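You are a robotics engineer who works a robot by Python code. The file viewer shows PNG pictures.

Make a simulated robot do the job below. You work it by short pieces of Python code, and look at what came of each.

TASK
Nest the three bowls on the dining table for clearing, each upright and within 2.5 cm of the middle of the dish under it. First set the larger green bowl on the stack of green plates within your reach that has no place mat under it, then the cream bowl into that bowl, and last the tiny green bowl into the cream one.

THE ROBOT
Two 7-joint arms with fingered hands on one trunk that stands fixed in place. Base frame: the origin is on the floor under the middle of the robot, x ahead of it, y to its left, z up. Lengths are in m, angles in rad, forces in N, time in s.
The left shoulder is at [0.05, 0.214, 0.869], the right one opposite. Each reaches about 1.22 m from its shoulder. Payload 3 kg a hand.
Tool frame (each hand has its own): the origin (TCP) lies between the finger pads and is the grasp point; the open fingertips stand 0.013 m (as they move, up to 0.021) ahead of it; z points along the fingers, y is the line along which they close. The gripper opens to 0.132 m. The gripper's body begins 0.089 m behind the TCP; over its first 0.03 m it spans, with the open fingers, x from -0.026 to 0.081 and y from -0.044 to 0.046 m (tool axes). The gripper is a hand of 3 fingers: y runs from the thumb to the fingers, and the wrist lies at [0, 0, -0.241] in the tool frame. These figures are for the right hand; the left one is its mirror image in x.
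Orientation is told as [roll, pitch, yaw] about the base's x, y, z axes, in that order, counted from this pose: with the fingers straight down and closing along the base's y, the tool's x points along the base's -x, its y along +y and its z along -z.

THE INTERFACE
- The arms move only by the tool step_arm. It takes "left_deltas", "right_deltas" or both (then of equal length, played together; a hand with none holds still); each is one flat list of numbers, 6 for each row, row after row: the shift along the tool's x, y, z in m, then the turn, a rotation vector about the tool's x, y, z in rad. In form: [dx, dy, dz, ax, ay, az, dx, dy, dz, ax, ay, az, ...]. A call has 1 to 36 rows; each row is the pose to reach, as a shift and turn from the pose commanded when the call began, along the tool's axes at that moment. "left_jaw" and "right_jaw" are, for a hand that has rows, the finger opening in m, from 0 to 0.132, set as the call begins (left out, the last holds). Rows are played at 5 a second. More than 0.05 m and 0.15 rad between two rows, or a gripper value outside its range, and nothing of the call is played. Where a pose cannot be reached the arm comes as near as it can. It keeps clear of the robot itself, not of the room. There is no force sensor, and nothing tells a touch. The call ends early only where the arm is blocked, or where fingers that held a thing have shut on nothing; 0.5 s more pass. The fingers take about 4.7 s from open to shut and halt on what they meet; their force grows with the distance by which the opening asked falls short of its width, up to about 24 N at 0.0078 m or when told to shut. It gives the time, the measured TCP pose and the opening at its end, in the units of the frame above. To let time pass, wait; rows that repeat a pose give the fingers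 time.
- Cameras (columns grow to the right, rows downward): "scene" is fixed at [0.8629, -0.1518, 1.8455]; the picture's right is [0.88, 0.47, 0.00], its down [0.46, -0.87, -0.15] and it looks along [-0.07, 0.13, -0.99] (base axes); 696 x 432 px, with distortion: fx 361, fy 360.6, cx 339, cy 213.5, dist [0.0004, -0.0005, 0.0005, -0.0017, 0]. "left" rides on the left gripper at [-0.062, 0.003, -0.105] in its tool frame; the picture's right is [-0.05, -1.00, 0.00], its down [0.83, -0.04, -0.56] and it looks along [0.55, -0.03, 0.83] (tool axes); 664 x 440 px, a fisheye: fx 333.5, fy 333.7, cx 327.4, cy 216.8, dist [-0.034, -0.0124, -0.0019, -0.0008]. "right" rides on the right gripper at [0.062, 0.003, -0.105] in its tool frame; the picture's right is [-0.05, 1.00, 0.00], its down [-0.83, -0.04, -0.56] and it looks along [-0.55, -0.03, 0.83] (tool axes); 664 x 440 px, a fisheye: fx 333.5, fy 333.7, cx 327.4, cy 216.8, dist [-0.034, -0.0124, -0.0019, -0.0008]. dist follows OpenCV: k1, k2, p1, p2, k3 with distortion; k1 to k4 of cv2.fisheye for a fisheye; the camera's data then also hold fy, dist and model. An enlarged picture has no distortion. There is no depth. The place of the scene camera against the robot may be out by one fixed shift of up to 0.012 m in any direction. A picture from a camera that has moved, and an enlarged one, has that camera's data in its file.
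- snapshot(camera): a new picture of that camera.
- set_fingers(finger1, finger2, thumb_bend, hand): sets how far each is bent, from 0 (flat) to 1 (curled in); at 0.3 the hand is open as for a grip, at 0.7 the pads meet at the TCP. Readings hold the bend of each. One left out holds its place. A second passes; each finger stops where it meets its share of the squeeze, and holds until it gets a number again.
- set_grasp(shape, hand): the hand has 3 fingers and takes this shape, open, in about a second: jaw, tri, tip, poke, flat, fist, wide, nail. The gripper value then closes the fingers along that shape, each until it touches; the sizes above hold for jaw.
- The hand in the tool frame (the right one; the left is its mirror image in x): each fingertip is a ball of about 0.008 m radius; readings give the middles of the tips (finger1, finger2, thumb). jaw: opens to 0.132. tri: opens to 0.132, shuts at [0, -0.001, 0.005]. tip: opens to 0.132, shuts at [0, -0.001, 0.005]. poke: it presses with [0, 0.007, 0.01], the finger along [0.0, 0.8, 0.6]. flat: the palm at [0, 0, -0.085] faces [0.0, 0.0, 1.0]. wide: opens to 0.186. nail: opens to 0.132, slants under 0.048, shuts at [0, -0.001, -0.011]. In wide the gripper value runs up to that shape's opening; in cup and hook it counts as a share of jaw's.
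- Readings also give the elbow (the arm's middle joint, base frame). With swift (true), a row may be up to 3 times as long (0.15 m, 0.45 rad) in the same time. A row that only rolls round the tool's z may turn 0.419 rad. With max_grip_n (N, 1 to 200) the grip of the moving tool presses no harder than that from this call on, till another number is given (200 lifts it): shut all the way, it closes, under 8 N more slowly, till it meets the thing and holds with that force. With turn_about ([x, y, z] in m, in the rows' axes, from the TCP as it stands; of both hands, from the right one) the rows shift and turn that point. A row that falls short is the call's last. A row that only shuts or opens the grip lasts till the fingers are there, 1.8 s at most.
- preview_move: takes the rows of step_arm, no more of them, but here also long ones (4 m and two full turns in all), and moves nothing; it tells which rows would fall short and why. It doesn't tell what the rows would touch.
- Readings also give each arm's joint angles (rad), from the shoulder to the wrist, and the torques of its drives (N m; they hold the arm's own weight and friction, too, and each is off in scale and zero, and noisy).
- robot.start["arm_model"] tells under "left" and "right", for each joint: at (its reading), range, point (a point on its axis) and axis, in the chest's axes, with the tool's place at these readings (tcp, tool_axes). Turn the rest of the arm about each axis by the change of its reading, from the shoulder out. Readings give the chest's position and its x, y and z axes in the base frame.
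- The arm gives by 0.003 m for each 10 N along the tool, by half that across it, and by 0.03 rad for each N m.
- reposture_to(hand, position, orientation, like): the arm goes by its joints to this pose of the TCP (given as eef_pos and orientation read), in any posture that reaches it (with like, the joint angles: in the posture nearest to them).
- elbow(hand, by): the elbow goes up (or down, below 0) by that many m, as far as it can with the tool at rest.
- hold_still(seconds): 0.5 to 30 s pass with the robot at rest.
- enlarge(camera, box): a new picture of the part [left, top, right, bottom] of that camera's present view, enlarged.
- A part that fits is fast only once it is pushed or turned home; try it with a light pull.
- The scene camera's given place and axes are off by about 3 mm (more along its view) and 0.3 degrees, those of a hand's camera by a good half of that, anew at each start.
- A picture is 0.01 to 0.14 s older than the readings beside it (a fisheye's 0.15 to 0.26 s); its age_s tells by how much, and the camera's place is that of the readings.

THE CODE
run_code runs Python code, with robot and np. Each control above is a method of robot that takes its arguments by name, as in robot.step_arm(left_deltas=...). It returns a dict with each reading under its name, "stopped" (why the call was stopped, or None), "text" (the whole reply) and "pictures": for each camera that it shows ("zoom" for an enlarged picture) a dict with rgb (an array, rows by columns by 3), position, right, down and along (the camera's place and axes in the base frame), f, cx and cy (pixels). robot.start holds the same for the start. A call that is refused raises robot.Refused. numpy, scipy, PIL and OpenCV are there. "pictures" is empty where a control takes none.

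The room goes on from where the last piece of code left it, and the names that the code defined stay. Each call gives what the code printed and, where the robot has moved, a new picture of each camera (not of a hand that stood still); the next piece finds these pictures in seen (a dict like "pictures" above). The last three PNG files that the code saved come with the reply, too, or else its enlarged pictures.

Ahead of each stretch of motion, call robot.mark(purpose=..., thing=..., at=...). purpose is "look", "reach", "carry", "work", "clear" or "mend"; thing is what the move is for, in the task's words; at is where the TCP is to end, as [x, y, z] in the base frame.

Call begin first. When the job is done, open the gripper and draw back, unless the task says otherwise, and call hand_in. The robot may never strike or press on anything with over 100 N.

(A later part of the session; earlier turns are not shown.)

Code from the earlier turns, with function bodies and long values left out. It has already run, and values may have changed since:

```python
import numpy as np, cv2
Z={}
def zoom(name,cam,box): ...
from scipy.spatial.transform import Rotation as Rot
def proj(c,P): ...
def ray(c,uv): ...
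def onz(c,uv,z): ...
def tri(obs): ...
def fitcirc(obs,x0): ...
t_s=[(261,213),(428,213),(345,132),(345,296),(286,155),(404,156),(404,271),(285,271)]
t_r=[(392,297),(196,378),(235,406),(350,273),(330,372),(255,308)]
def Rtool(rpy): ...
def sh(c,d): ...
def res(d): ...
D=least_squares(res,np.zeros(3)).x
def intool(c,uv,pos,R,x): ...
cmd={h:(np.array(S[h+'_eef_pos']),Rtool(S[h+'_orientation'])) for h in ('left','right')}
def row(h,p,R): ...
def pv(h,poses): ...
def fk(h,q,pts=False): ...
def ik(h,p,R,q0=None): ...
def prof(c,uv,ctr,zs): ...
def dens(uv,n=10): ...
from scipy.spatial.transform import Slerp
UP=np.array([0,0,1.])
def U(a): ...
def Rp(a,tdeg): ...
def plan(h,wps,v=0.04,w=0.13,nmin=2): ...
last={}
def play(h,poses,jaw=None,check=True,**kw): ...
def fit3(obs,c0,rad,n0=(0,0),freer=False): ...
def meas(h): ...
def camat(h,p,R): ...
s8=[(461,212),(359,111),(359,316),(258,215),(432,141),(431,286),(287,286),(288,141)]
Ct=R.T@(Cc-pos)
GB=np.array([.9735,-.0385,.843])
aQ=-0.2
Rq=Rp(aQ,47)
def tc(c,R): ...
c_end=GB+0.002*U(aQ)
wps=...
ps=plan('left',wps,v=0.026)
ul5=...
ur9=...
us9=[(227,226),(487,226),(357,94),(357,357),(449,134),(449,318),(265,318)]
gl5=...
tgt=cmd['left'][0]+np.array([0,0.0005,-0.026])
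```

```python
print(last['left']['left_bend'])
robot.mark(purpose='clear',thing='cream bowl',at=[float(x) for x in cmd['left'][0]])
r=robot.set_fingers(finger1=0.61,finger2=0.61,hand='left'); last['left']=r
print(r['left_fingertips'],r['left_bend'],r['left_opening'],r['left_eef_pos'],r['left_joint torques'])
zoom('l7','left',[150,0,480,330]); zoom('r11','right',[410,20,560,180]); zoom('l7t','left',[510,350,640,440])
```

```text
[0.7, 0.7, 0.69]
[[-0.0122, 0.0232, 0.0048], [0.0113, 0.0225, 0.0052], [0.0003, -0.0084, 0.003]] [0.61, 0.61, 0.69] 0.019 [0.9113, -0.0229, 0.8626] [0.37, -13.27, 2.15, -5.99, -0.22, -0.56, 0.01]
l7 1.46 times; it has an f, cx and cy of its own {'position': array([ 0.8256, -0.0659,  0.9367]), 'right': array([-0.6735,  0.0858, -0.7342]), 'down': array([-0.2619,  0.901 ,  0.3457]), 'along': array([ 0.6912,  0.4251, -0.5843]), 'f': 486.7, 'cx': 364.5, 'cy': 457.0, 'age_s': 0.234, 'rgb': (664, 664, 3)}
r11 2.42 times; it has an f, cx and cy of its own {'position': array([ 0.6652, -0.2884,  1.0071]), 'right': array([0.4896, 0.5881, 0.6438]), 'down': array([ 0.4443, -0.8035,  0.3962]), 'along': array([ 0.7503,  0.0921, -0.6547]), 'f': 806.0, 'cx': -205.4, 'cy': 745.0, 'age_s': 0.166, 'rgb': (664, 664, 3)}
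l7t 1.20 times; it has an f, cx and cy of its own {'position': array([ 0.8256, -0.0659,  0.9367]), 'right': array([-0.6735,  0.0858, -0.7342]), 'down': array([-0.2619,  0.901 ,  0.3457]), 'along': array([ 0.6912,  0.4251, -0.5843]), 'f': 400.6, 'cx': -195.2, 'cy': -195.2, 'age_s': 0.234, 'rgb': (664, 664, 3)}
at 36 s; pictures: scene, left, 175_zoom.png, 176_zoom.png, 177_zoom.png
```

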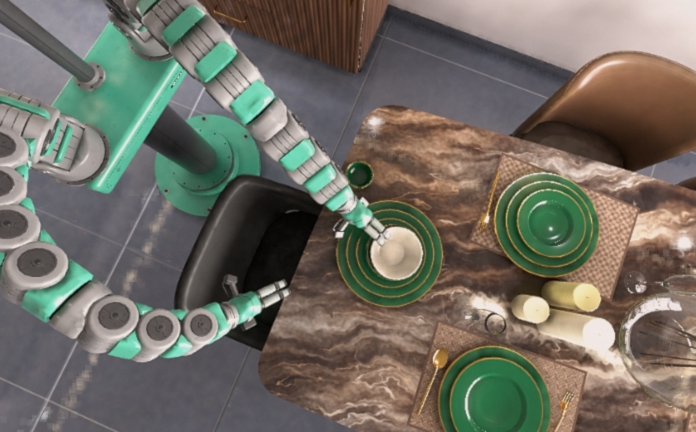

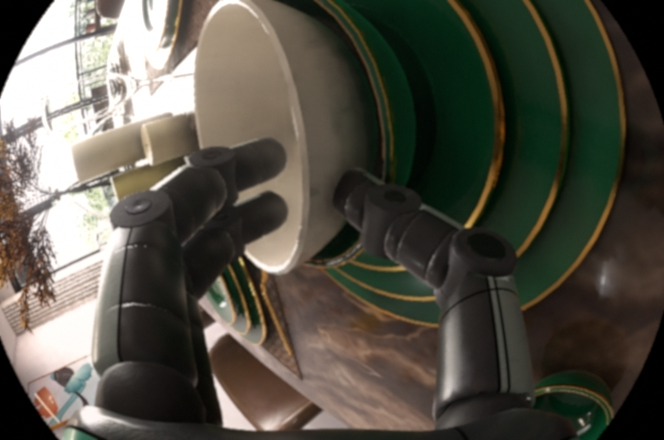

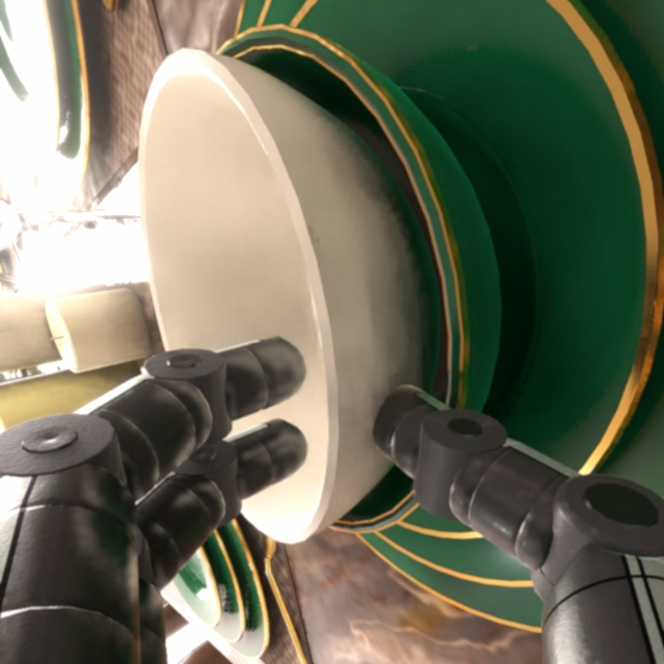

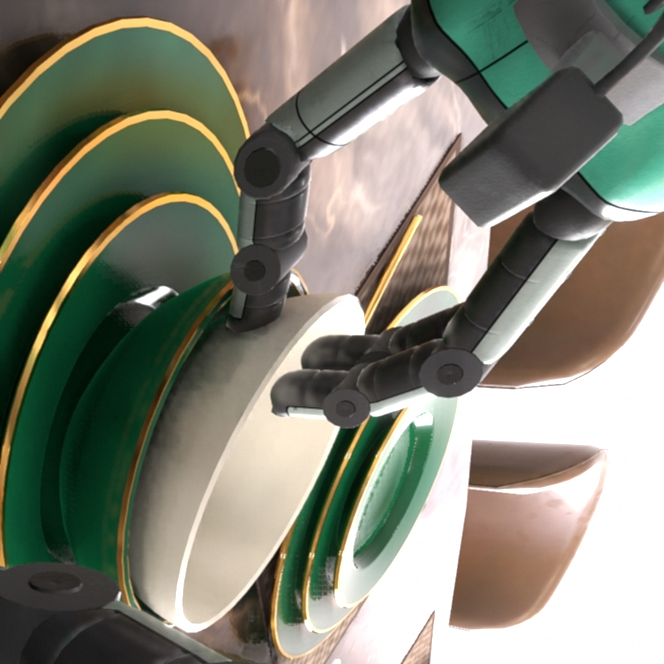

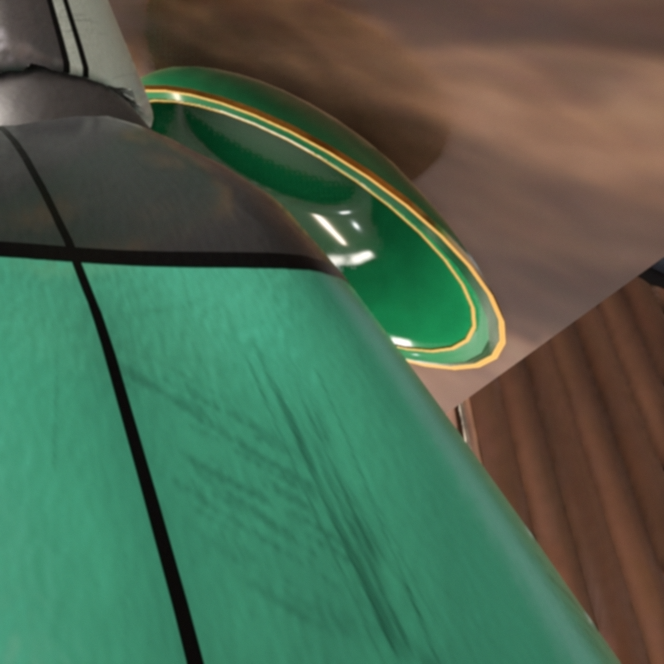

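```python
tl7=[(150,88),(195,94),(250,112),(310,143),(370,181),(425,225),(470,270),(498,310),(506,345),(492,364),(455,369),(410,361)]
st=sh(Z['s_tiny'],D)
print(fitcirc([(st,t_s),(Z['l7t'],tl7)],[.784,.128,.788,.042]),fitcirc([(st,t_s),(Z['l7t'],tl7),(Z['r_tiny'],t_r)],[.784,.128,.788,.042]))
T=np.array([.7838,.1285,.788]); yT=-0.2; RT=Rtool([0,-np.radians(19),yT])
p0=cmd['left'][0]; back=p0-0.024*U(aQ)+0.036*UP
robot.mark(purpose='clear',thing='cream bowl',at=[float(x) for x in back])
r=play('left',plan('left',[(back,Rp(aQ,45))],v=0.022))
pre=T-0.05*RT[:,2]
robot.mark(purpose='reach',thing='tiny green bowl',at=[float(x) for x in pre])
Rm=Slerp([0,1],Rot.from_matrix([cmd['left'][1],RT]))(0.55).as_matrix()
r=play('left',plan('left',[((.805,.065,.90),Rm),(pre,RT)]),jaw=0.106)
zoom('s12','scene',[330,205,460,295]); zoom('r12','right',[410,20,560,180])
```

```text
(array([0.7822, 0.1281, 0.794 , 0.0427]), np.float64(0.001)) (array([0.7813, 0.1285, 0.7905, 0.0422]), np.float64(0.0065))
t 37.3 stopped None pos [0.8866, -0.0177, 0.9006] err [ 0.0003 -0.0014  0.0021] [-0.005 -0.003 -0.004] open 0.0191 
 tips [[-0.0122, 0.0232, 0.0048], [0.0113, 0.0225, 0.0052], [0.0003, -0.0084, 0.003]] 
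 q [-0.241, 0.298, -0.045, 0.312, -0.168, 0.072, 0.283] tq [0.01, -13.26, 0.97, -4.45, -0.23, -0.62, -0.06]
t 40.8 stopped None pos [0.7675, 0.1298, 0.8361] err [-0.0003 -0.0019  0.0008] [ 0.005 -0.002 -0.002] open 0.1051 
 tips [[-0.0119, 0.0598, 0.006], [0.0121, 0.0605, 0.0056], [-0.0006, -0.0626, 0.0045]] 
 q [0.002, 0.267, -0.099, 0.344, 0.248, 0.211, 1.356] tq [1.2, -12.84, 2.64, -1.77, -0.02, -1.36, -0.08]
s12 4.82 times; it has an f, cx and cy of its own {'position': array([ 0.8629, -0.1518,  1.8455]), 'right': array([0.884 , 0.4674, 0.    ]), 'down': array([ 0.4622, -0.8742, -0.149 ]), 'along': array([-0.0696,  0.1317, -0.9888]), 'f': 1738.4, 'cx': 77.7, 'cy': 41.2, 'age_s': 0.086, 'rgb': (434, 696, 3)}
r12 2.42 times; it has an f, cx and cy of its own {'position': array([ 0.6652, -0.2884,  1.0071]), 'right': array([0.4896, 0.588 , 0.6438]), 'down': array([ 0.4442, -0.8036,  0.3963]), 'along': array([ 0.7503,  0.092 , -0.6547]), 'f': 806.0, 'cx': -205.4, 'cy': 745.0, 'age_s': 0.186, 'rgb': (664, 664, 3)}
at 41 s; pictures: scene, left, 183_zoom.png, 184_zoom.png
```

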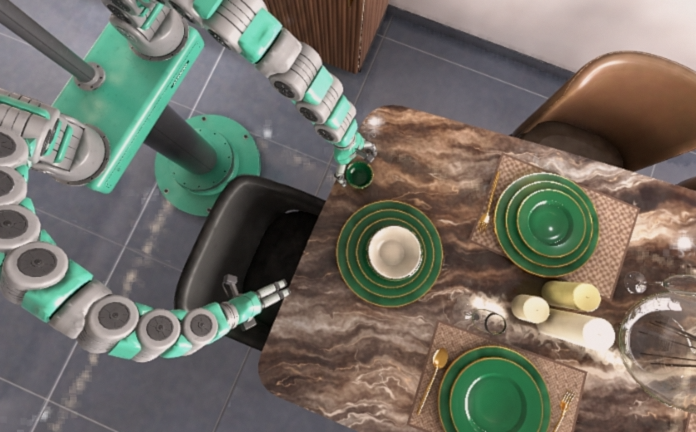

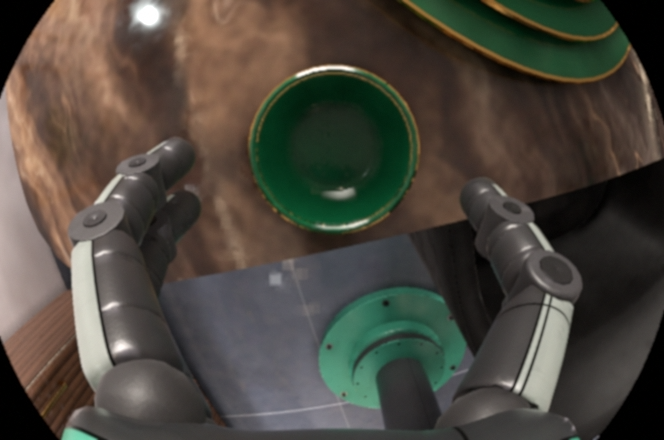

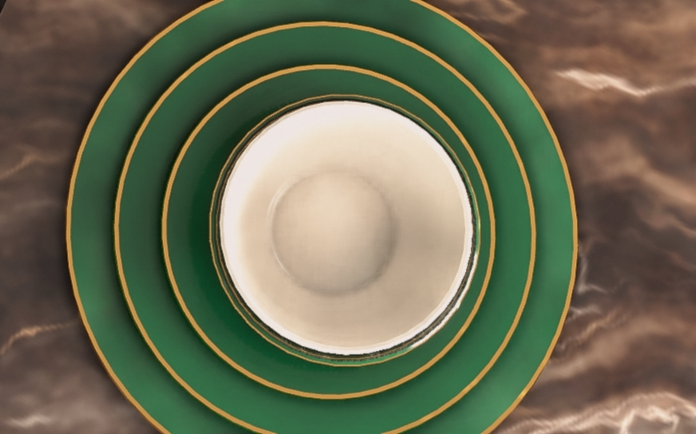

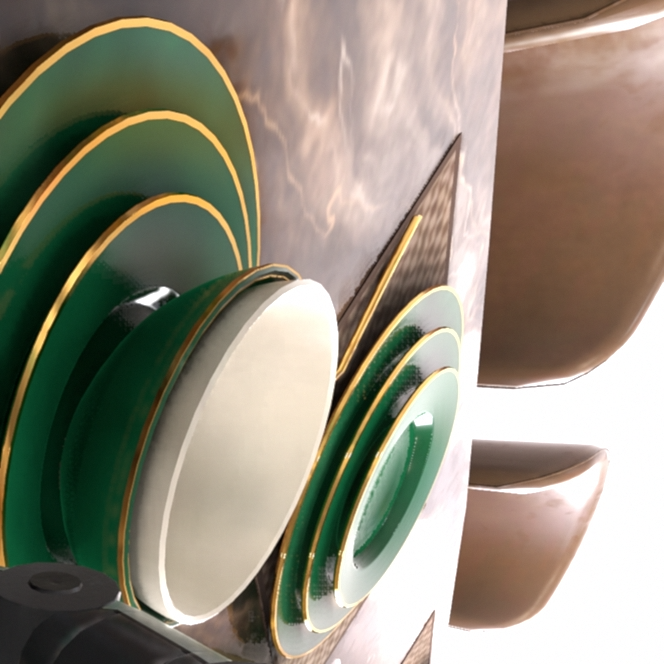

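```python
ur12=[(159,545),(168,485),(188,430),(220,368),(255,318),(285,287),(308,278),(330,297),(338,345),(330,415),(305,485),(270,555),(230,604),(190,626),(167,610)]
us12=[(220,228),(473,228),(346,100),(346,355),(257,138),(436,138),(436,318),(257,318)]
CC,CN=fit3([(Z['r12'],ur12),(sh(Z['s12'],D),us12)],[.975,-.039,.86],.0722,(0,0),True)
cl8=seen['left']; pos,R=meas('left')
print('thumb',intool(cl8,[(555,270),(512,207)],pos,R,-0.011),'fing',intool(cl8,[(95,220),(138,162)],pos,R,-0.022))
p=zoom('l8','left',[235,50,435,250])
```

```text
centre [ 0.9759 -0.039   0.8561] n [ 0.004 -0.005  1.   ] tilt 0.4 maxres mm 1.73 [0.07230933]
thumb [[-0.011      -0.05991976 -0.04925182]
 [-0.011      -0.06062612 -0.01629878]] fing [[-0.022       0.06075995 -0.04967996]
 [-0.022       0.06495226 -0.01722604]]
l8 2.88 times; it has an f, cx and cy of its own {'position': array([0.7928, 0.1307, 0.9541]), 'right': array([-0.1519, -0.9883,  0.0123]), 'down': array([-0.9554,  0.15  ,  0.2544]), 'along': array([-0.2533,  0.0269, -0.967 ]), 'f': 961.3, 'cx': 304.4, 'cy': 560.1, 'age_s': 0.22, 'rgb': (664, 664, 3)}
at 41 s; pictures: 186_zoom.png
```

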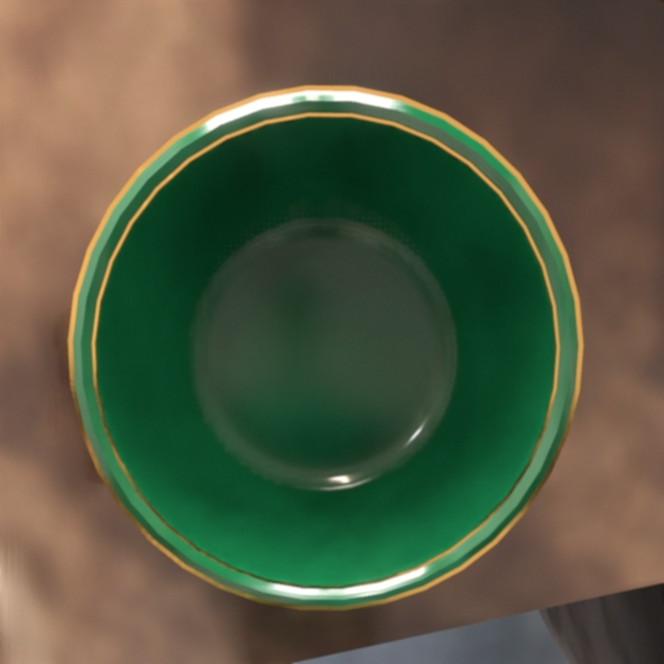

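```python
tl8=[(67,352),(583,345),(325,85),(325,610),(143,162),(508,161),(505,528),(148,535)]
print(fitcirc([(st,t_s),(Z['l8'],tl8)],[.784,.128,.788,.042]))
print(fitcirc([(Z['l7t'],tl7),(Z['l8'],tl8)],[.784,.128,.788,.042]))
print(fitcirc([(st,t_s),(Z['l7t'],tl7),(Z['l8'],tl8),(Z['r_tiny'],t_r)],[.784,.128,.788,.042]))
for z in (.83,.86,.90,.91):
  for t in range(27,40):
    if 'fall short' not in pv('left',[((.974,-.039,z),Rtool([0,-np.radians(t),-.267]))]): print(z,t); break
```

```text
(array([0.783 , 0.1274, 0.7952, 0.042 ]), np.float64(0.0014))
(array([0.7824, 0.1266, 0.7948, 0.0421]), np.float64(0.0016))
(array([0.7817, 0.1276, 0.7912, 0.0423]), np.float64(0.0064))
0.83 31
0.86 31
0.9 33
0.91 33
at 41 s; pictures: scene
```

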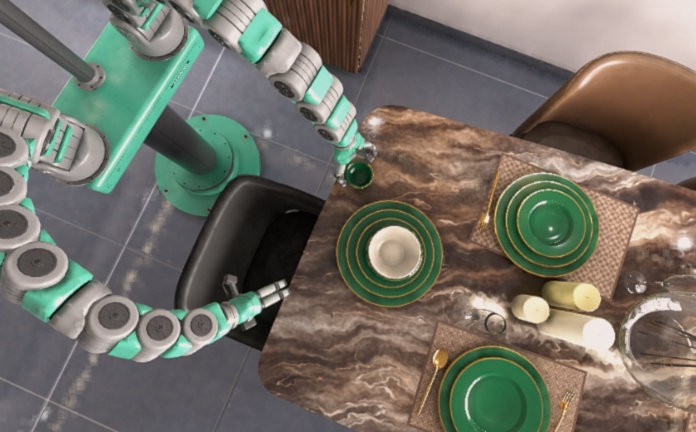

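```python
T=np.array([.7828,.1278,.794])
gp=T+0.006*RT[:,2]
robot.mark(purpose='reach',thing='tiny green bowl',at=[float(x) for x in gp])
r=play('left',plan('left',[(gp,RT)],v=0.018))
if r and not r['stopped']:
    r=play('left',[cmd['left']],jaw=0.0,check=False,max_grip_n=10)
zoom('l9','left',[170,20,490,340]); zoom('s13','scene',[302,139,418,211])
```

```text
t 42.3 stopped None pos [0.7851, 0.1272, 0.789] err [ 0.0004 -0.0002  0.0007] [0.001 0.006 0.   ] open 0.1051 
 tips [[-0.0119, 0.0598, 0.006], [0.0121, 0.0605, 0.0056], [-0.0006, -0.0626, 0.0045]] 
 q [0.01, 0.304, -0.106, 0.328, 0.246, 0.199, 1.367] tq [-0.06, -13.12, 2.57, -6.3, -0.01, -0.1, -0.1]
t 44.5 stopped None pos [0.7849, 0.1272, 0.7886] err [ 0.0002 -0.0002  0.0003] [0.001 0.006 0.   ] open 0.0677 
 tips [[-0.0122, 0.0409, 0.0048], [0.0122, 0.0385, 0.0053], [-0.0004, -0.0459, 0.0034]] 
 q [0.01, 0.304, -0.106, 0.328, 0.246, 0.199, 1.367] tq [0.46, -14.87, 2.7, -6.74, -0.08, -0.32, -0.07]
l9 1.59 times; it has an f, cx and cy of its own {'position': array([0.8092, 0.1259, 0.9081]), 'right': array([-0.1512, -0.9884,  0.0164]), 'down': array([-0.9538,  0.1502,  0.2601]), 'along': array([-0.2595,  0.0237, -0.9654]), 'f': 531.3, 'cx': 325.1, 'cy': 422.0, 'age_s': 0.239, 'rgb': (664, 664, 3)}
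s13 5.99 times; it has an f, cx and cy of its own {'position': array([ 0.8629, -0.1518,  1.8455]), 'right': array([0.884 , 0.4674, 0.    ]), 'down': array([ 0.4622, -0.8742, -0.149 ]), 'along': array([-0.0696,  0.1317, -0.9888]), 'f': 2163.7, 'cx': 221.8, 'cy': 448.3, 'age_s': 0.105, 'rgb': (434, 696, 3)}
at 45 s; pictures: scene, left, 215_zoom.png, 216_zoom.png
```

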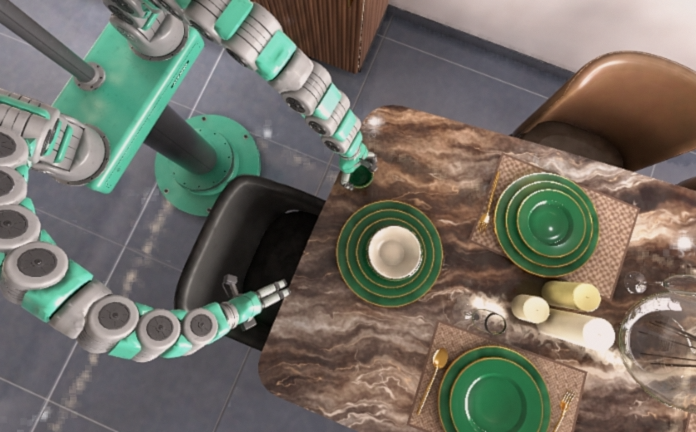

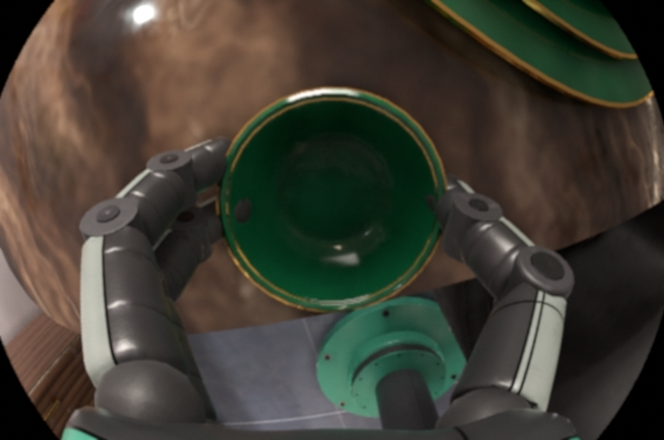

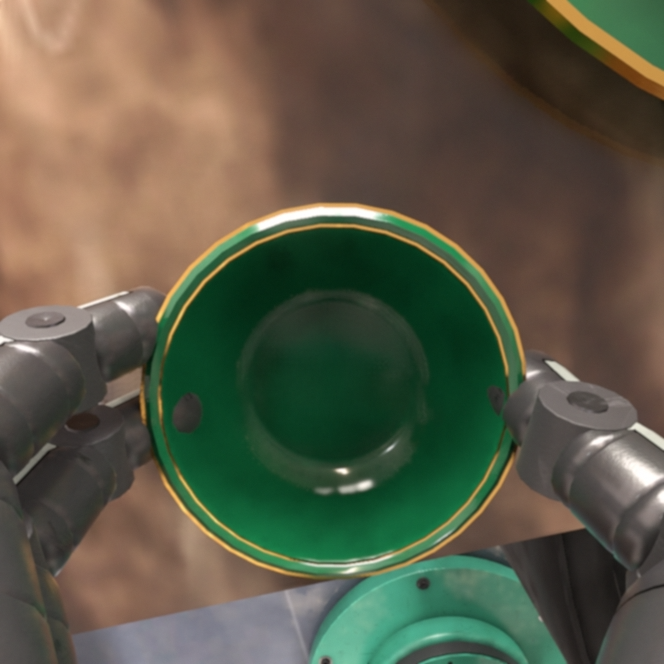

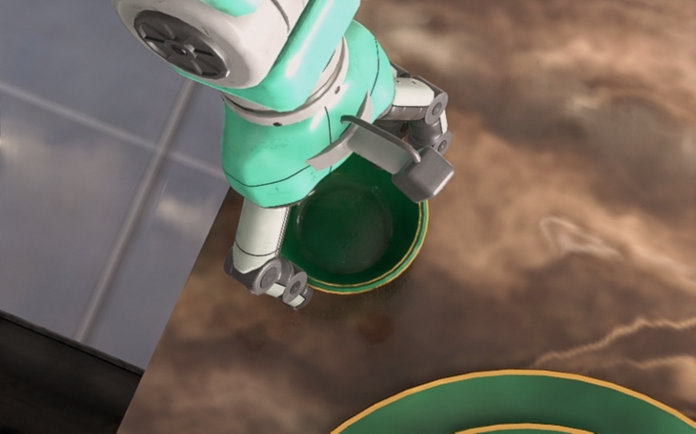

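```python
tl9=[(142,392),(526,378),(335,203),(335,578),(200,253),(467,255),(465,522),(198,526)]
Tc,Tn=fit3([(Z['l9'],tl9)],T,.0421)
pos,R=meas('left'); Tt=R.T@(Tc-pos); print(Tt)
def RTp(t,y=-.267): return Rtool([0,-np.radians(t),y])
def tt(c,R): return (np.array(c)-R@Tt,R)
uT=U(-.267); c_end=np.r_[CC[:2],0]-0.003*uT
wps=[(gp+[0,0,.03],RT),tt((.82,.10,.89),RTp(21,-.21)),tt((.90,.03,.922),RTp(28,-.24)),tt((c_end[0]-.01,c_end[1]+.005,.912),RTp(34)),tt((c_end[0]-.001,c_end[1],.878),RTp(33))]
robot.mark(purpose='carry',thing='tiny green bowl',at=[float(x) for x in wps[-1][0]])
ps=plan('left',wps,v=0.022)
print(np.array([p+R@Tt for p,R in ps]).round(3))
r=play('left',ps)
zoom('l10','left',[130,0,530,400]); zoom('s14','scene',[330,205,460,295]); zoom('r14','right',[410,20,560,180])
```

```text
centre [0.7815 0.1261 0.7945] n [-0.01  -0.019  1.   ] tilt 1.3 maxres mm 0.41 []
[ 0.00100905 -0.00179142 -0.00660146]
[[ 0.781  0.126  0.8  ]
 [ 0.781  0.126  0.816]
 [ 0.783  0.125  0.837]
 [ 0.792  0.119  0.857]
 [ 0.805  0.11   0.876]
 [ 0.819  0.101  0.889]
 [ 0.832  0.09   0.899]
 [ 0.847  0.078  0.907]
 [ 0.864  0.063  0.914]
 [ 0.88   0.048  0.92 ]
 [ 0.897  0.033  0.922]
 [ 0.913  0.017  0.922]
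 [ 0.931 -0.001  0.92 ]
 [ 0.947 -0.019  0.917]
 [ 0.96  -0.031  0.914]
 [ 0.967 -0.036  0.903]
 [ 0.971 -0.038  0.885]
 [ 0.972 -0.038  0.878]]
t 48.6 stopped None pos [0.9773, -0.0384, 0.8746] err [ 0.0005 -0.0007  0.0016] [-0.003  0.005 -0.001] open 0.0678 
 tips [[-0.0122, 0.0409, 0.0048], [0.0122, 0.0385, 0.0053], [-0.0004, -0.0459, 0.0034]] 
 q [-0.248, 0.518, -0.01, -0.065, 0.005, 0.422, 1.571] tq [0.82, -17.47, 0.98, -10.57, -0.24, -0.51, -0.05]
l10 1.12 times; it has an f, cx and cy of its own {'position': array([ 0.9731, -0.0316,  0.998 ]), 'right': array([-0.225 , -0.9738,  0.0342]), 'down': array([-0.9741,  0.2255,  0.015 ]), 'along': array([-0.0223, -0.0299, -0.9993]), 'f': 372.4, 'cx': 325.3, 'cy': 372.0, 'age_s': 0.225, 'rgb': (664, 664, 3)}
s14 4.82 times; it has an f, cx and cy of its own {'position': array([ 0.8629, -0.1518,  1.8455]), 'right': array([0.884 , 0.4674, 0.    ]), 'down': array([ 0.4622, -0.8742, -0.149 ]), 'along': array([-0.0696,  0.1317, -0.9888]), 'f': 1738.4, 'cx': 77.7, 'cy': 41.2, 'age_s': 0.091, 'rgb': (434, 696, 3)}
r14 2.42 times; it has an f, cx and cy of its own {'position': array([ 0.6652, -0.2885,  1.0072]), 'right': array([0.4896, 0.588 , 0.6438]), 'down': array([ 0.4441, -0.8036,  0.3963]), 'along': array([ 0.7504,  0.092 , -0.6546]), 'f': 806.0, 'cx': -205.4, 'cy': 745.0, 'age_s': 0.191, 'rgb': (664, 664, 3)}
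at 49 s; pictures: scene, left, 220_zoom.png, 221_zoom.png, 222_zoom.png
```

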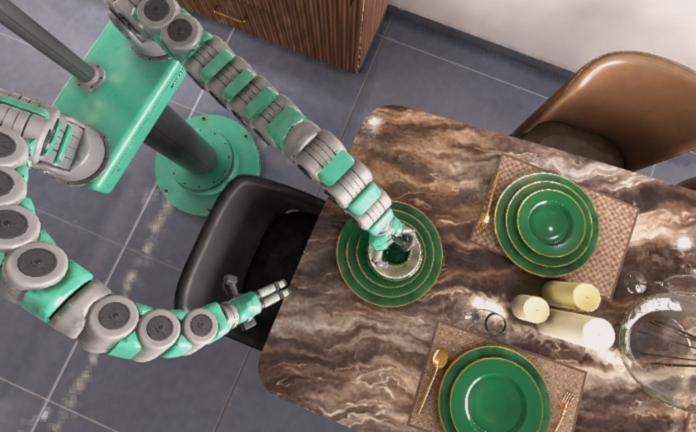

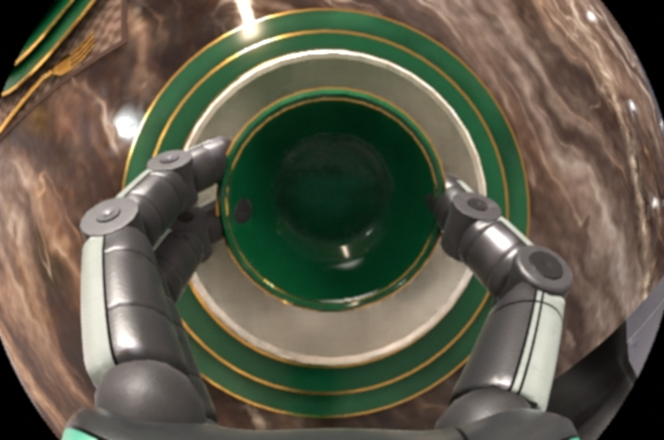

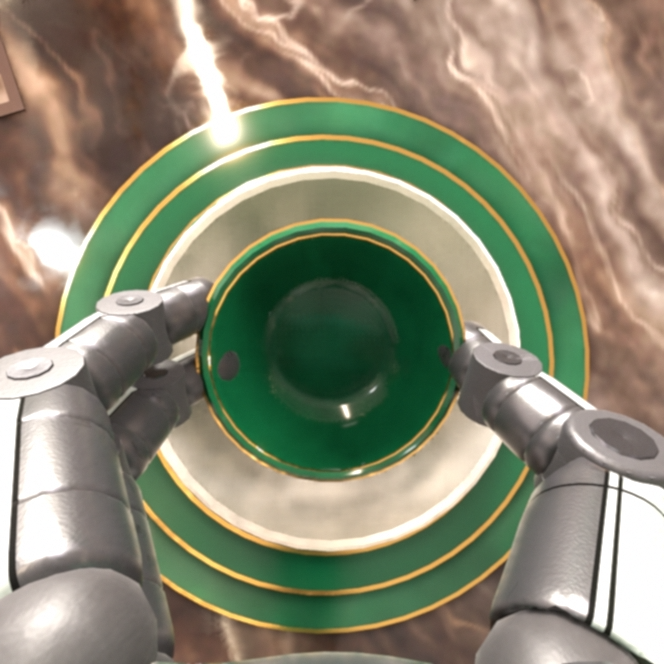

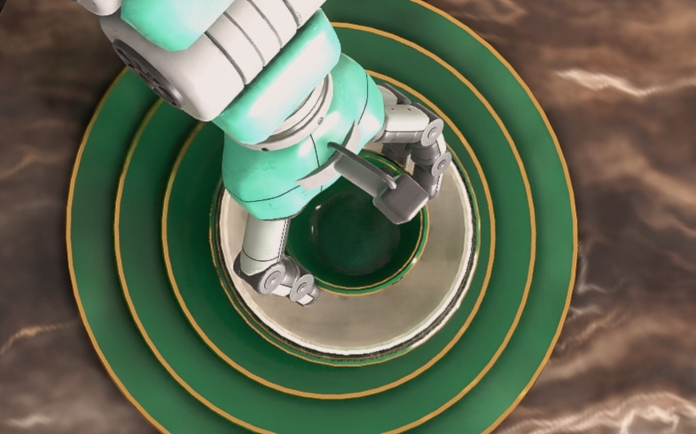

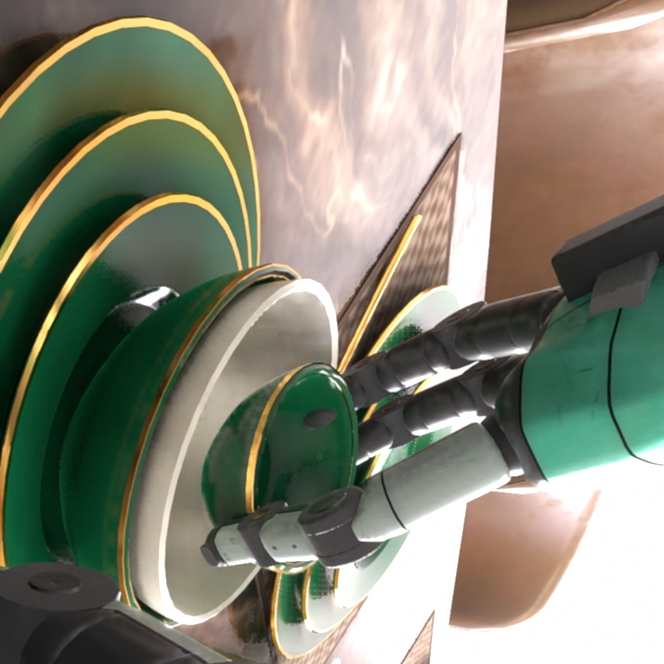

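```python
pos,R=meas('left')
cl10=[(335,166),(260,177),(200,214),(155,278),(410,182),(470,226),(510,290),(521,340),(500,445),(455,505),(395,541),(330,552),(260,540),(200,500),(163,450)]
Cl,_n=fit3([(Z['l10'],cl10)],CC,.0722)
print(fitcirc([(Z['l10'],cl10),(sh(Z['s12'],D),us12)],[.975,-.039,.856,.072]))
tl10=[(197,352),(466,340),(332,218),(332,480),(238,253),(425,254),(424,441),(237,445)]
Tc,Tn=fit3([(Z['l10'],tl10)],[.972,-.038,.88],.0421,(-.2,.05))
print('thumb',intool(Z['l10'],[(622,437),(507,357)],pos,R,-0.0105),'fing',intool(Z['l10'],[(30,369),(128,300)],pos,R,-0.0215),intool(Z['l10'],[(156,372)],pos,R,0.0025))
tips=np.array(last['left']['left_fingertips'])
def fingers(extra):
    o=[]
    for t in tips:
        s=np.sign(t[1]); a=t+[0,s*extra,0]; b=np.array([t[0],t[1]+s*(.007+extra*.8),-.0165]); c=np.array([t[0],s*(.055+extra*.3),-.048])
        o+=list(np.linspace(a,b,8))+list(np.linspace(b,c,10))
    return np.array(o)
wall=dens([(.0725,0),(.0685,0),(.0645,-.015),(.0615,-.025),(.057,-.035),(.050,-.045),(.037,-.058)],12)
def clear(p,R,extra,Cc):
    F=p+fingers(extra)@R.T-Cc; q=np.stack([np.hypot(F[:,0],F[:,1]),F[:,2]],1)
    d=np.linalg.norm(q[:,None]-wall[None],axis=2).min(1)-.0088
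    return d.reshape(3,-1).min(1).round(4)
vT=np.cross(UP,uT)
for dz in (-.036,-.040,-.044):
  for du,dv in ((0,0),(0.002,0),(0,0.002),(0.002,0.001)):
    p=pos+[0,0,dz]+du*uT+dv*vT
    print(dz,du,dv,clear(p,RTp(32),0,Cl),clear(p,RTp(32),.005,Cl))
```

```text
centre [ 0.973  -0.043   0.8592] n [-0.023 -0.09   0.996] tilt 5.3 maxres mm 0.72 []
(array([ 0.9742, -0.0392,  0.8587,  0.0724]), np.float64(0.0018))
centre [ 0.9731 -0.038   0.8813] n [-0.261  0.051  0.964] tilt 15.4 maxres mm 0.38 []
thumb [[-0.0105     -0.06020326 -0.04958508]
 [-0.0105     -0.04873832 -0.01819289]] fing [[-0.0215      0.05746411 -0.04900963]
 [-0.0215      0.05383043 -0.01600592]] [[ 0.0025      0.05232835 -0.01354979]]
-0.036 0 0 [ 0.005  -0.002   0.0097] [ 0.0004 -0.0042  0.0059]
-0.036 0.002 0 [ 0.0043 -0.0014  0.0099] [-0.0002 -0.0035  0.0061]
-0.036 0 0.002 [ 0.0032 -0.0037  0.0117] [-0.0014 -0.0058  0.0078]
-0.036 0.002 0.001 [ 0.0034 -0.0021  0.0109] [-0.0011 -0.0044  0.007 ]
-0.04 0 0 [ 0.0036 -0.004   0.0087] [-0.0007 -0.0059  0.0048]
-0.04 0.002 0 [ 0.003  -0.0034  0.0088] [-0.0013 -0.0051  0.0045]
-0.04 0 0.002 [ 0.0019 -0.0056  0.0106] [-0.0026 -0.0076  0.0066]
-0.04 0.002 0.001 [ 0.0021 -0.004   0.0096] [-0.0022 -0.006   0.0054]
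-0.044 0 0 [ 0.002  -0.0058  0.0068] [-0.0024 -0.0075  0.0027]
-0.044 0.002 0 [ 0.0013 -0.0053  0.0065] [-0.0029 -0.0067  0.0025]
-0.044 0 0.002 [ 0.0002 -0.0074  0.0084] [-0.0041 -0.0084  0.0043]
-0.044 0.002 0.001 [ 0.0005 -0.0059  0.0073] [-0.0038 -0.0075  0.0033]
at 49 s; pictures: none, as the robot has not moved
```

```python
C2=np.array([.9745,-.0395,.8585])
for du,dv in ((0,-.002),(0,-.003),(0,-.004),(.001,-.003)):
    p=pos+[0,0,-.04]+du*uT+dv*vT
    print(du,dv,clear(p,RTp(32),0,C2),clear(p,RTp(32),.005,C2))
tgt=pos+[0,0,-.0405]+0.0*uT-.0025*vT
robot.mark(purpose='carry',thing='tiny green bowl',at=[float(x) for x in tgt])
r=play('left',plan('left',[(tgt,RTp(32))],v=0.009))
zoom('l11','left',[130,0,530,400]); zoom('s15','scene',[330,205,460,295]); zoom('r15','right',[410,20,560,180])
```

```text
0 -0.002 [0.0091 0.0004 0.0033] [ 0.0048 -0.0012 -0.0006]
0 -0.003 [0.0099 0.0011 0.0023] [ 0.0056 -0.0004 -0.0015]
0 -0.004 [0.0108 0.0019 0.0013] [ 0.0065  0.0003 -0.0025]
0.001 -0.003 [0.0096 0.0016 0.0024] [ 0.0053 -0.     -0.0014]
t 50.7 stopped None pos [0.9764, -0.0408, 0.8384] err [-0.0002  0.      0.0043] [-0.003  0.003 -0.   ] open 0.0675 
 tips [[-0.0122, 0.0409, 0.0048], [0.0124, 0.038, 0.0054], [-0.0004, -0.0459, 0.0034]] 
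 q [-0.255, 0.532, -0.01, -0.061, -0.002, 0.41, 1.58] tq [0.78, -1.94, -0.15, 7.72, -0.28, 3.35, -0.13]
l11 1.12 times; it has an f, cx and cy of its own {'position': array([ 0.9723, -0.0367,  0.96  ]), 'right': array([-0.2206, -0.9749,  0.0299]), 'down': array([-0.9746,  0.2215,  0.0327]), 'along': array([-0.0385, -0.0219, -0.999 ]), 'f': 372.4, 'cx': 325.3, 'cy': 372.0, 'age_s': 0.227, 'rgb': (664, 664, 3)}
s15 4.82 times; it has an f, cx and cy of its own {'position': array([ 0.8629, -0.1518,  1.8455]), 'right': array([0.884 , 0.4674, 0.    ]), 'down': array([ 0.4622, -0.8742, -0.149 ]), 'along': array([-0.0696,  0.1317, -0.9888]), 'f': 1738.4, 'cx': 77.7, 'cy': 41.2, 'age_s': 0.059, 'rgb': (434, 696, 3)}
r15 2.42 times; it has an f, cx and cy of its own {'position': array([ 0.6652, -0.2884,  1.0072]), 'right': array([0.4896, 0.5881, 0.6438]), 'down': array([ 0.4443, -0.8035,  0.3963]), 'along': array([ 0.7503,  0.0921, -0.6547]), 'f': 806.0, 'cx': -205.4, 'cy': 745.0, 'age_s': 0.192, 'rgb': (664, 664, 3)}
at 51 s; pictures: scene, left, 226_zoom.png, 227_zoom.png, 228_zoom.png
```

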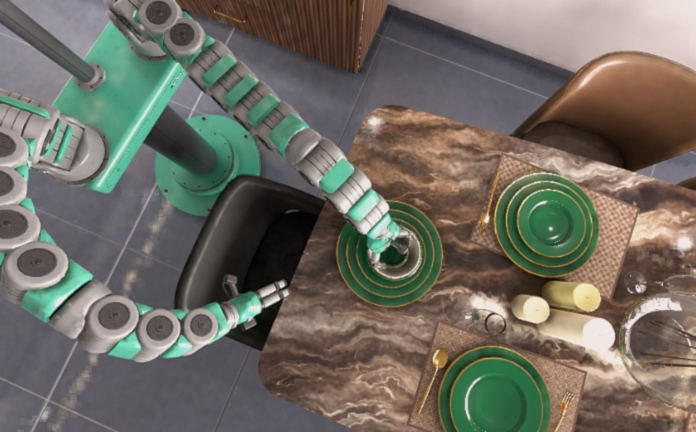

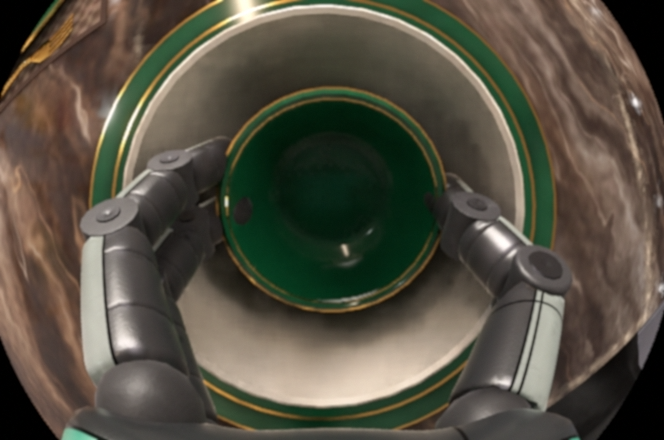

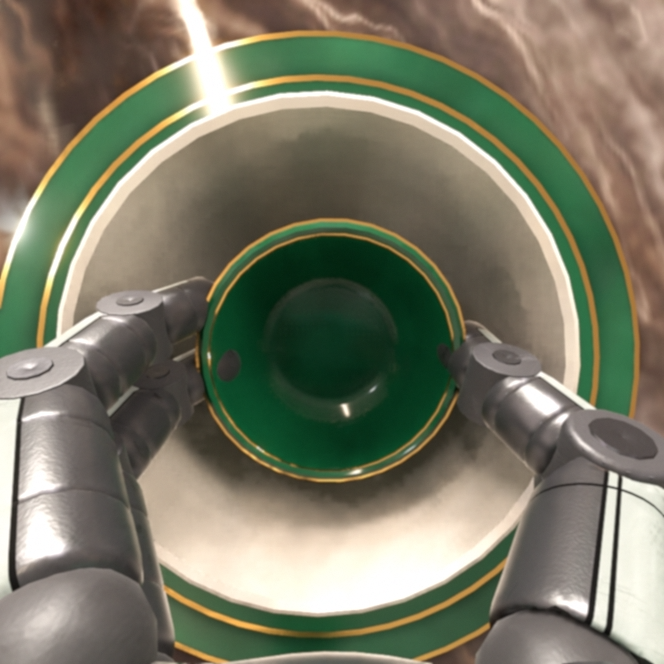

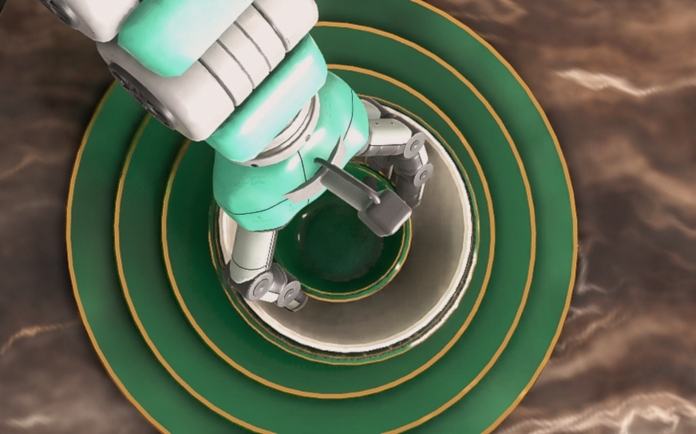

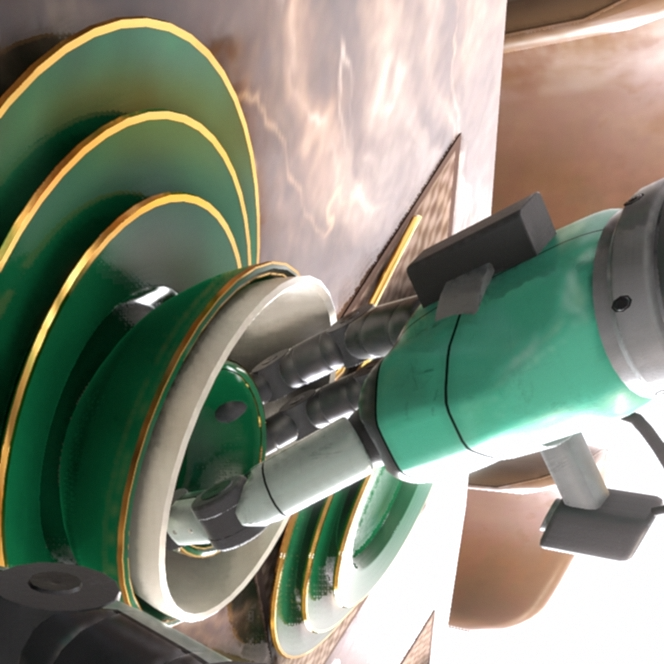

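```python
p0,R0=cmd['left']
ps=[(p0+dz*UP,R0) for dz in (.002,.0035,.0055,.009,.014)]
robot.mark(purpose='clear',thing='tiny green bowl',at=[float(x) for x in ps[-1][0]])
r=play('left',ps,jaw=0.086)
zoom('l12','left',[130,0,530,400]); zoom('r16','right',[410,20,560,180])
```

```text
t 52.1 stopped None pos [0.9748, -0.0398, 0.8475] err [-0.0018  0.001  -0.0006] [0.005 0.002 0.001] open 0.0836 
 tips [[-0.0125, 0.0515, 0.0054], [0.0123, 0.0469, 0.0062], [0.0, -0.0493, 0.0046]] 
 q [-0.265, 0.531, -0.003, -0.066, -0.005, 0.419, 1.573] tq [1.2, -10.17, 1.13, -17.32, -0.2, 0.79, 0.04]
l12 1.12 times; it has an f, cx and cy of its own {'position': array([ 0.9735, -0.0356,  0.9703]), 'right': array([-0.2219, -0.9748,  0.022 ]), 'down': array([-0.9744,  0.2225,  0.0317]), 'along': array([-0.0358, -0.0143, -0.9992]), 'f': 372.4, 'cx': 325.3, 'cy': 372.0, 'age_s': 0.228, 'rgb': (664, 664, 3)}
r16 2.42 times; it has an f, cx and cy of its own {'position': array([ 0.6653, -0.2883,  1.0071]), 'right': array([0.4896, 0.5881, 0.6437]), 'down': array([ 0.4444, -0.8035,  0.3962]), 'along': array([ 0.7502,  0.0922, -0.6548]), 'f': 806.0, 'cx': -205.4, 'cy': 745.0, 'age_s': 0.193, 'rgb': (664, 664, 3)}
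at 52 s; pictures: scene, left, 232_zoom.png, 233_zoom.png
```

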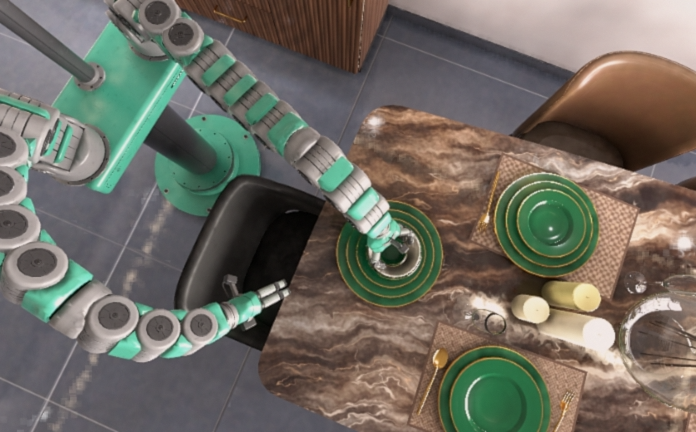

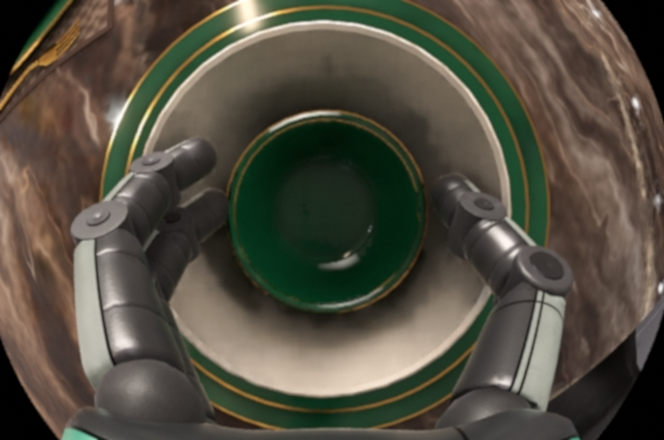

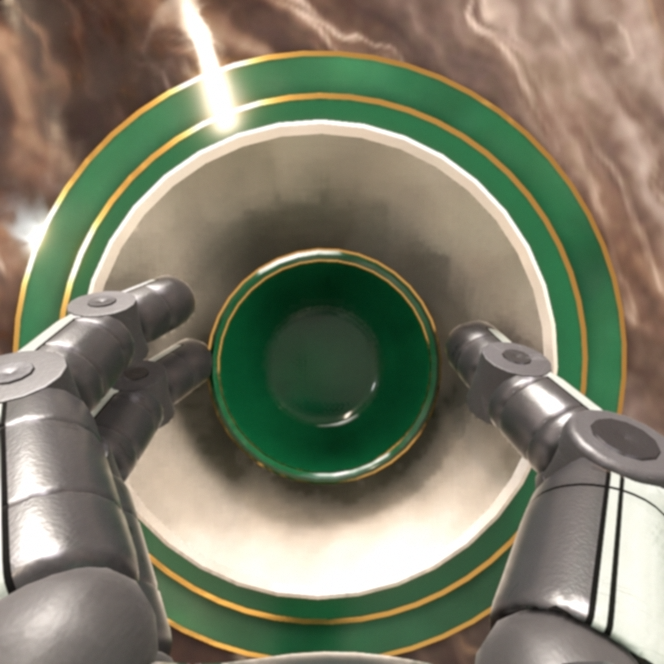

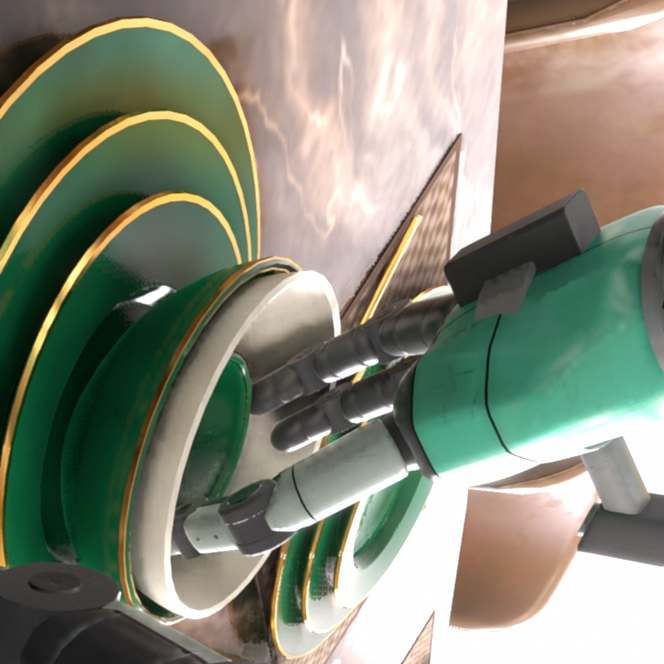

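```python
p0,R0=cmd['left']; end=np.array([.76,.12,.98])
robot.mark(purpose='clear',thing='tiny green bowl',at=[float(x) for x in end])
ps=plan('left',[(p0+.035*UP-.002*vT,RTp(33)),(p0+.07*UP-.02*uT,RTp(32)),(end,RTp(18,-.13))],v=0.026)
r=play('left',ps)
zoom('s17','scene',[330,205,460,295]); zoom('r17','right',[410,20,560,180]); zoom('s18','scene',[260,90,520,400])
```

```text
t 53.2 stopped None pos [0.9747, -0.0417, 0.8659] err [ 0.2147 -0.1617 -0.1141] [-0.05  -0.243 -0.141] open 0.0912 
 tips [[-0.0125, 0.0515, 0.0054], [0.0115, 0.0568, 0.0028], [0.0, -0.0585, 0.0035]] 
 q [-0.271, 0.539, 0.002, -0.091, 0.0, 0.442, 1.571] tq [-0.63, -11.23, -0.92, -21.55, 0.0, 1.37, -0.04]
s17 4.82 times; it has an f, cx and cy of its own {'position': array([ 0.8629, -0.1518,  1.8455]), 'right': array([0.884 , 0.4674, 0.    ]), 'down': array([ 0.4622, -0.8742, -0.149 ]), 'along': array([-0.0696,  0.1317, -0.9888]), 'f': 1738.4, 'cx': 77.7, 'cy': 41.2, 'age_s': 0.057, 'rgb': (434, 696, 3)}
r17 2.42 times; it has an f, cx and cy of its own {'position': array([ 0.6652, -0.2884,  1.0071]), 'right': array([0.4897, 0.588 , 0.6438]), 'down': array([ 0.4443, -0.8036,  0.3962]), 'along': array([ 0.7503,  0.092 , -0.6547]), 'f': 806.0, 'cx': -205.4, 'cy': 745.0, 'age_s': 0.191, 'rgb': (664, 664, 3)}
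s18 1.40 times; it has an f, cx and cy of its own {'position': array([ 0.8629, -0.1518,  1.8455]), 'right': array([0.884 , 0.4674, 0.    ]), 'down': array([ 0.4622, -0.8742, -0.149 ]), 'along': array([-0.0696,  0.1317, -0.9888]), 'f': 504.4, 'cx': 276.2, 'cy': 173.1, 'age_s': 0.057, 'rgb': (434, 696, 3)}
at 53 s; pictures: scene, left, 237_zoom.png, 238_zoom.png, 239_zoom.png
```

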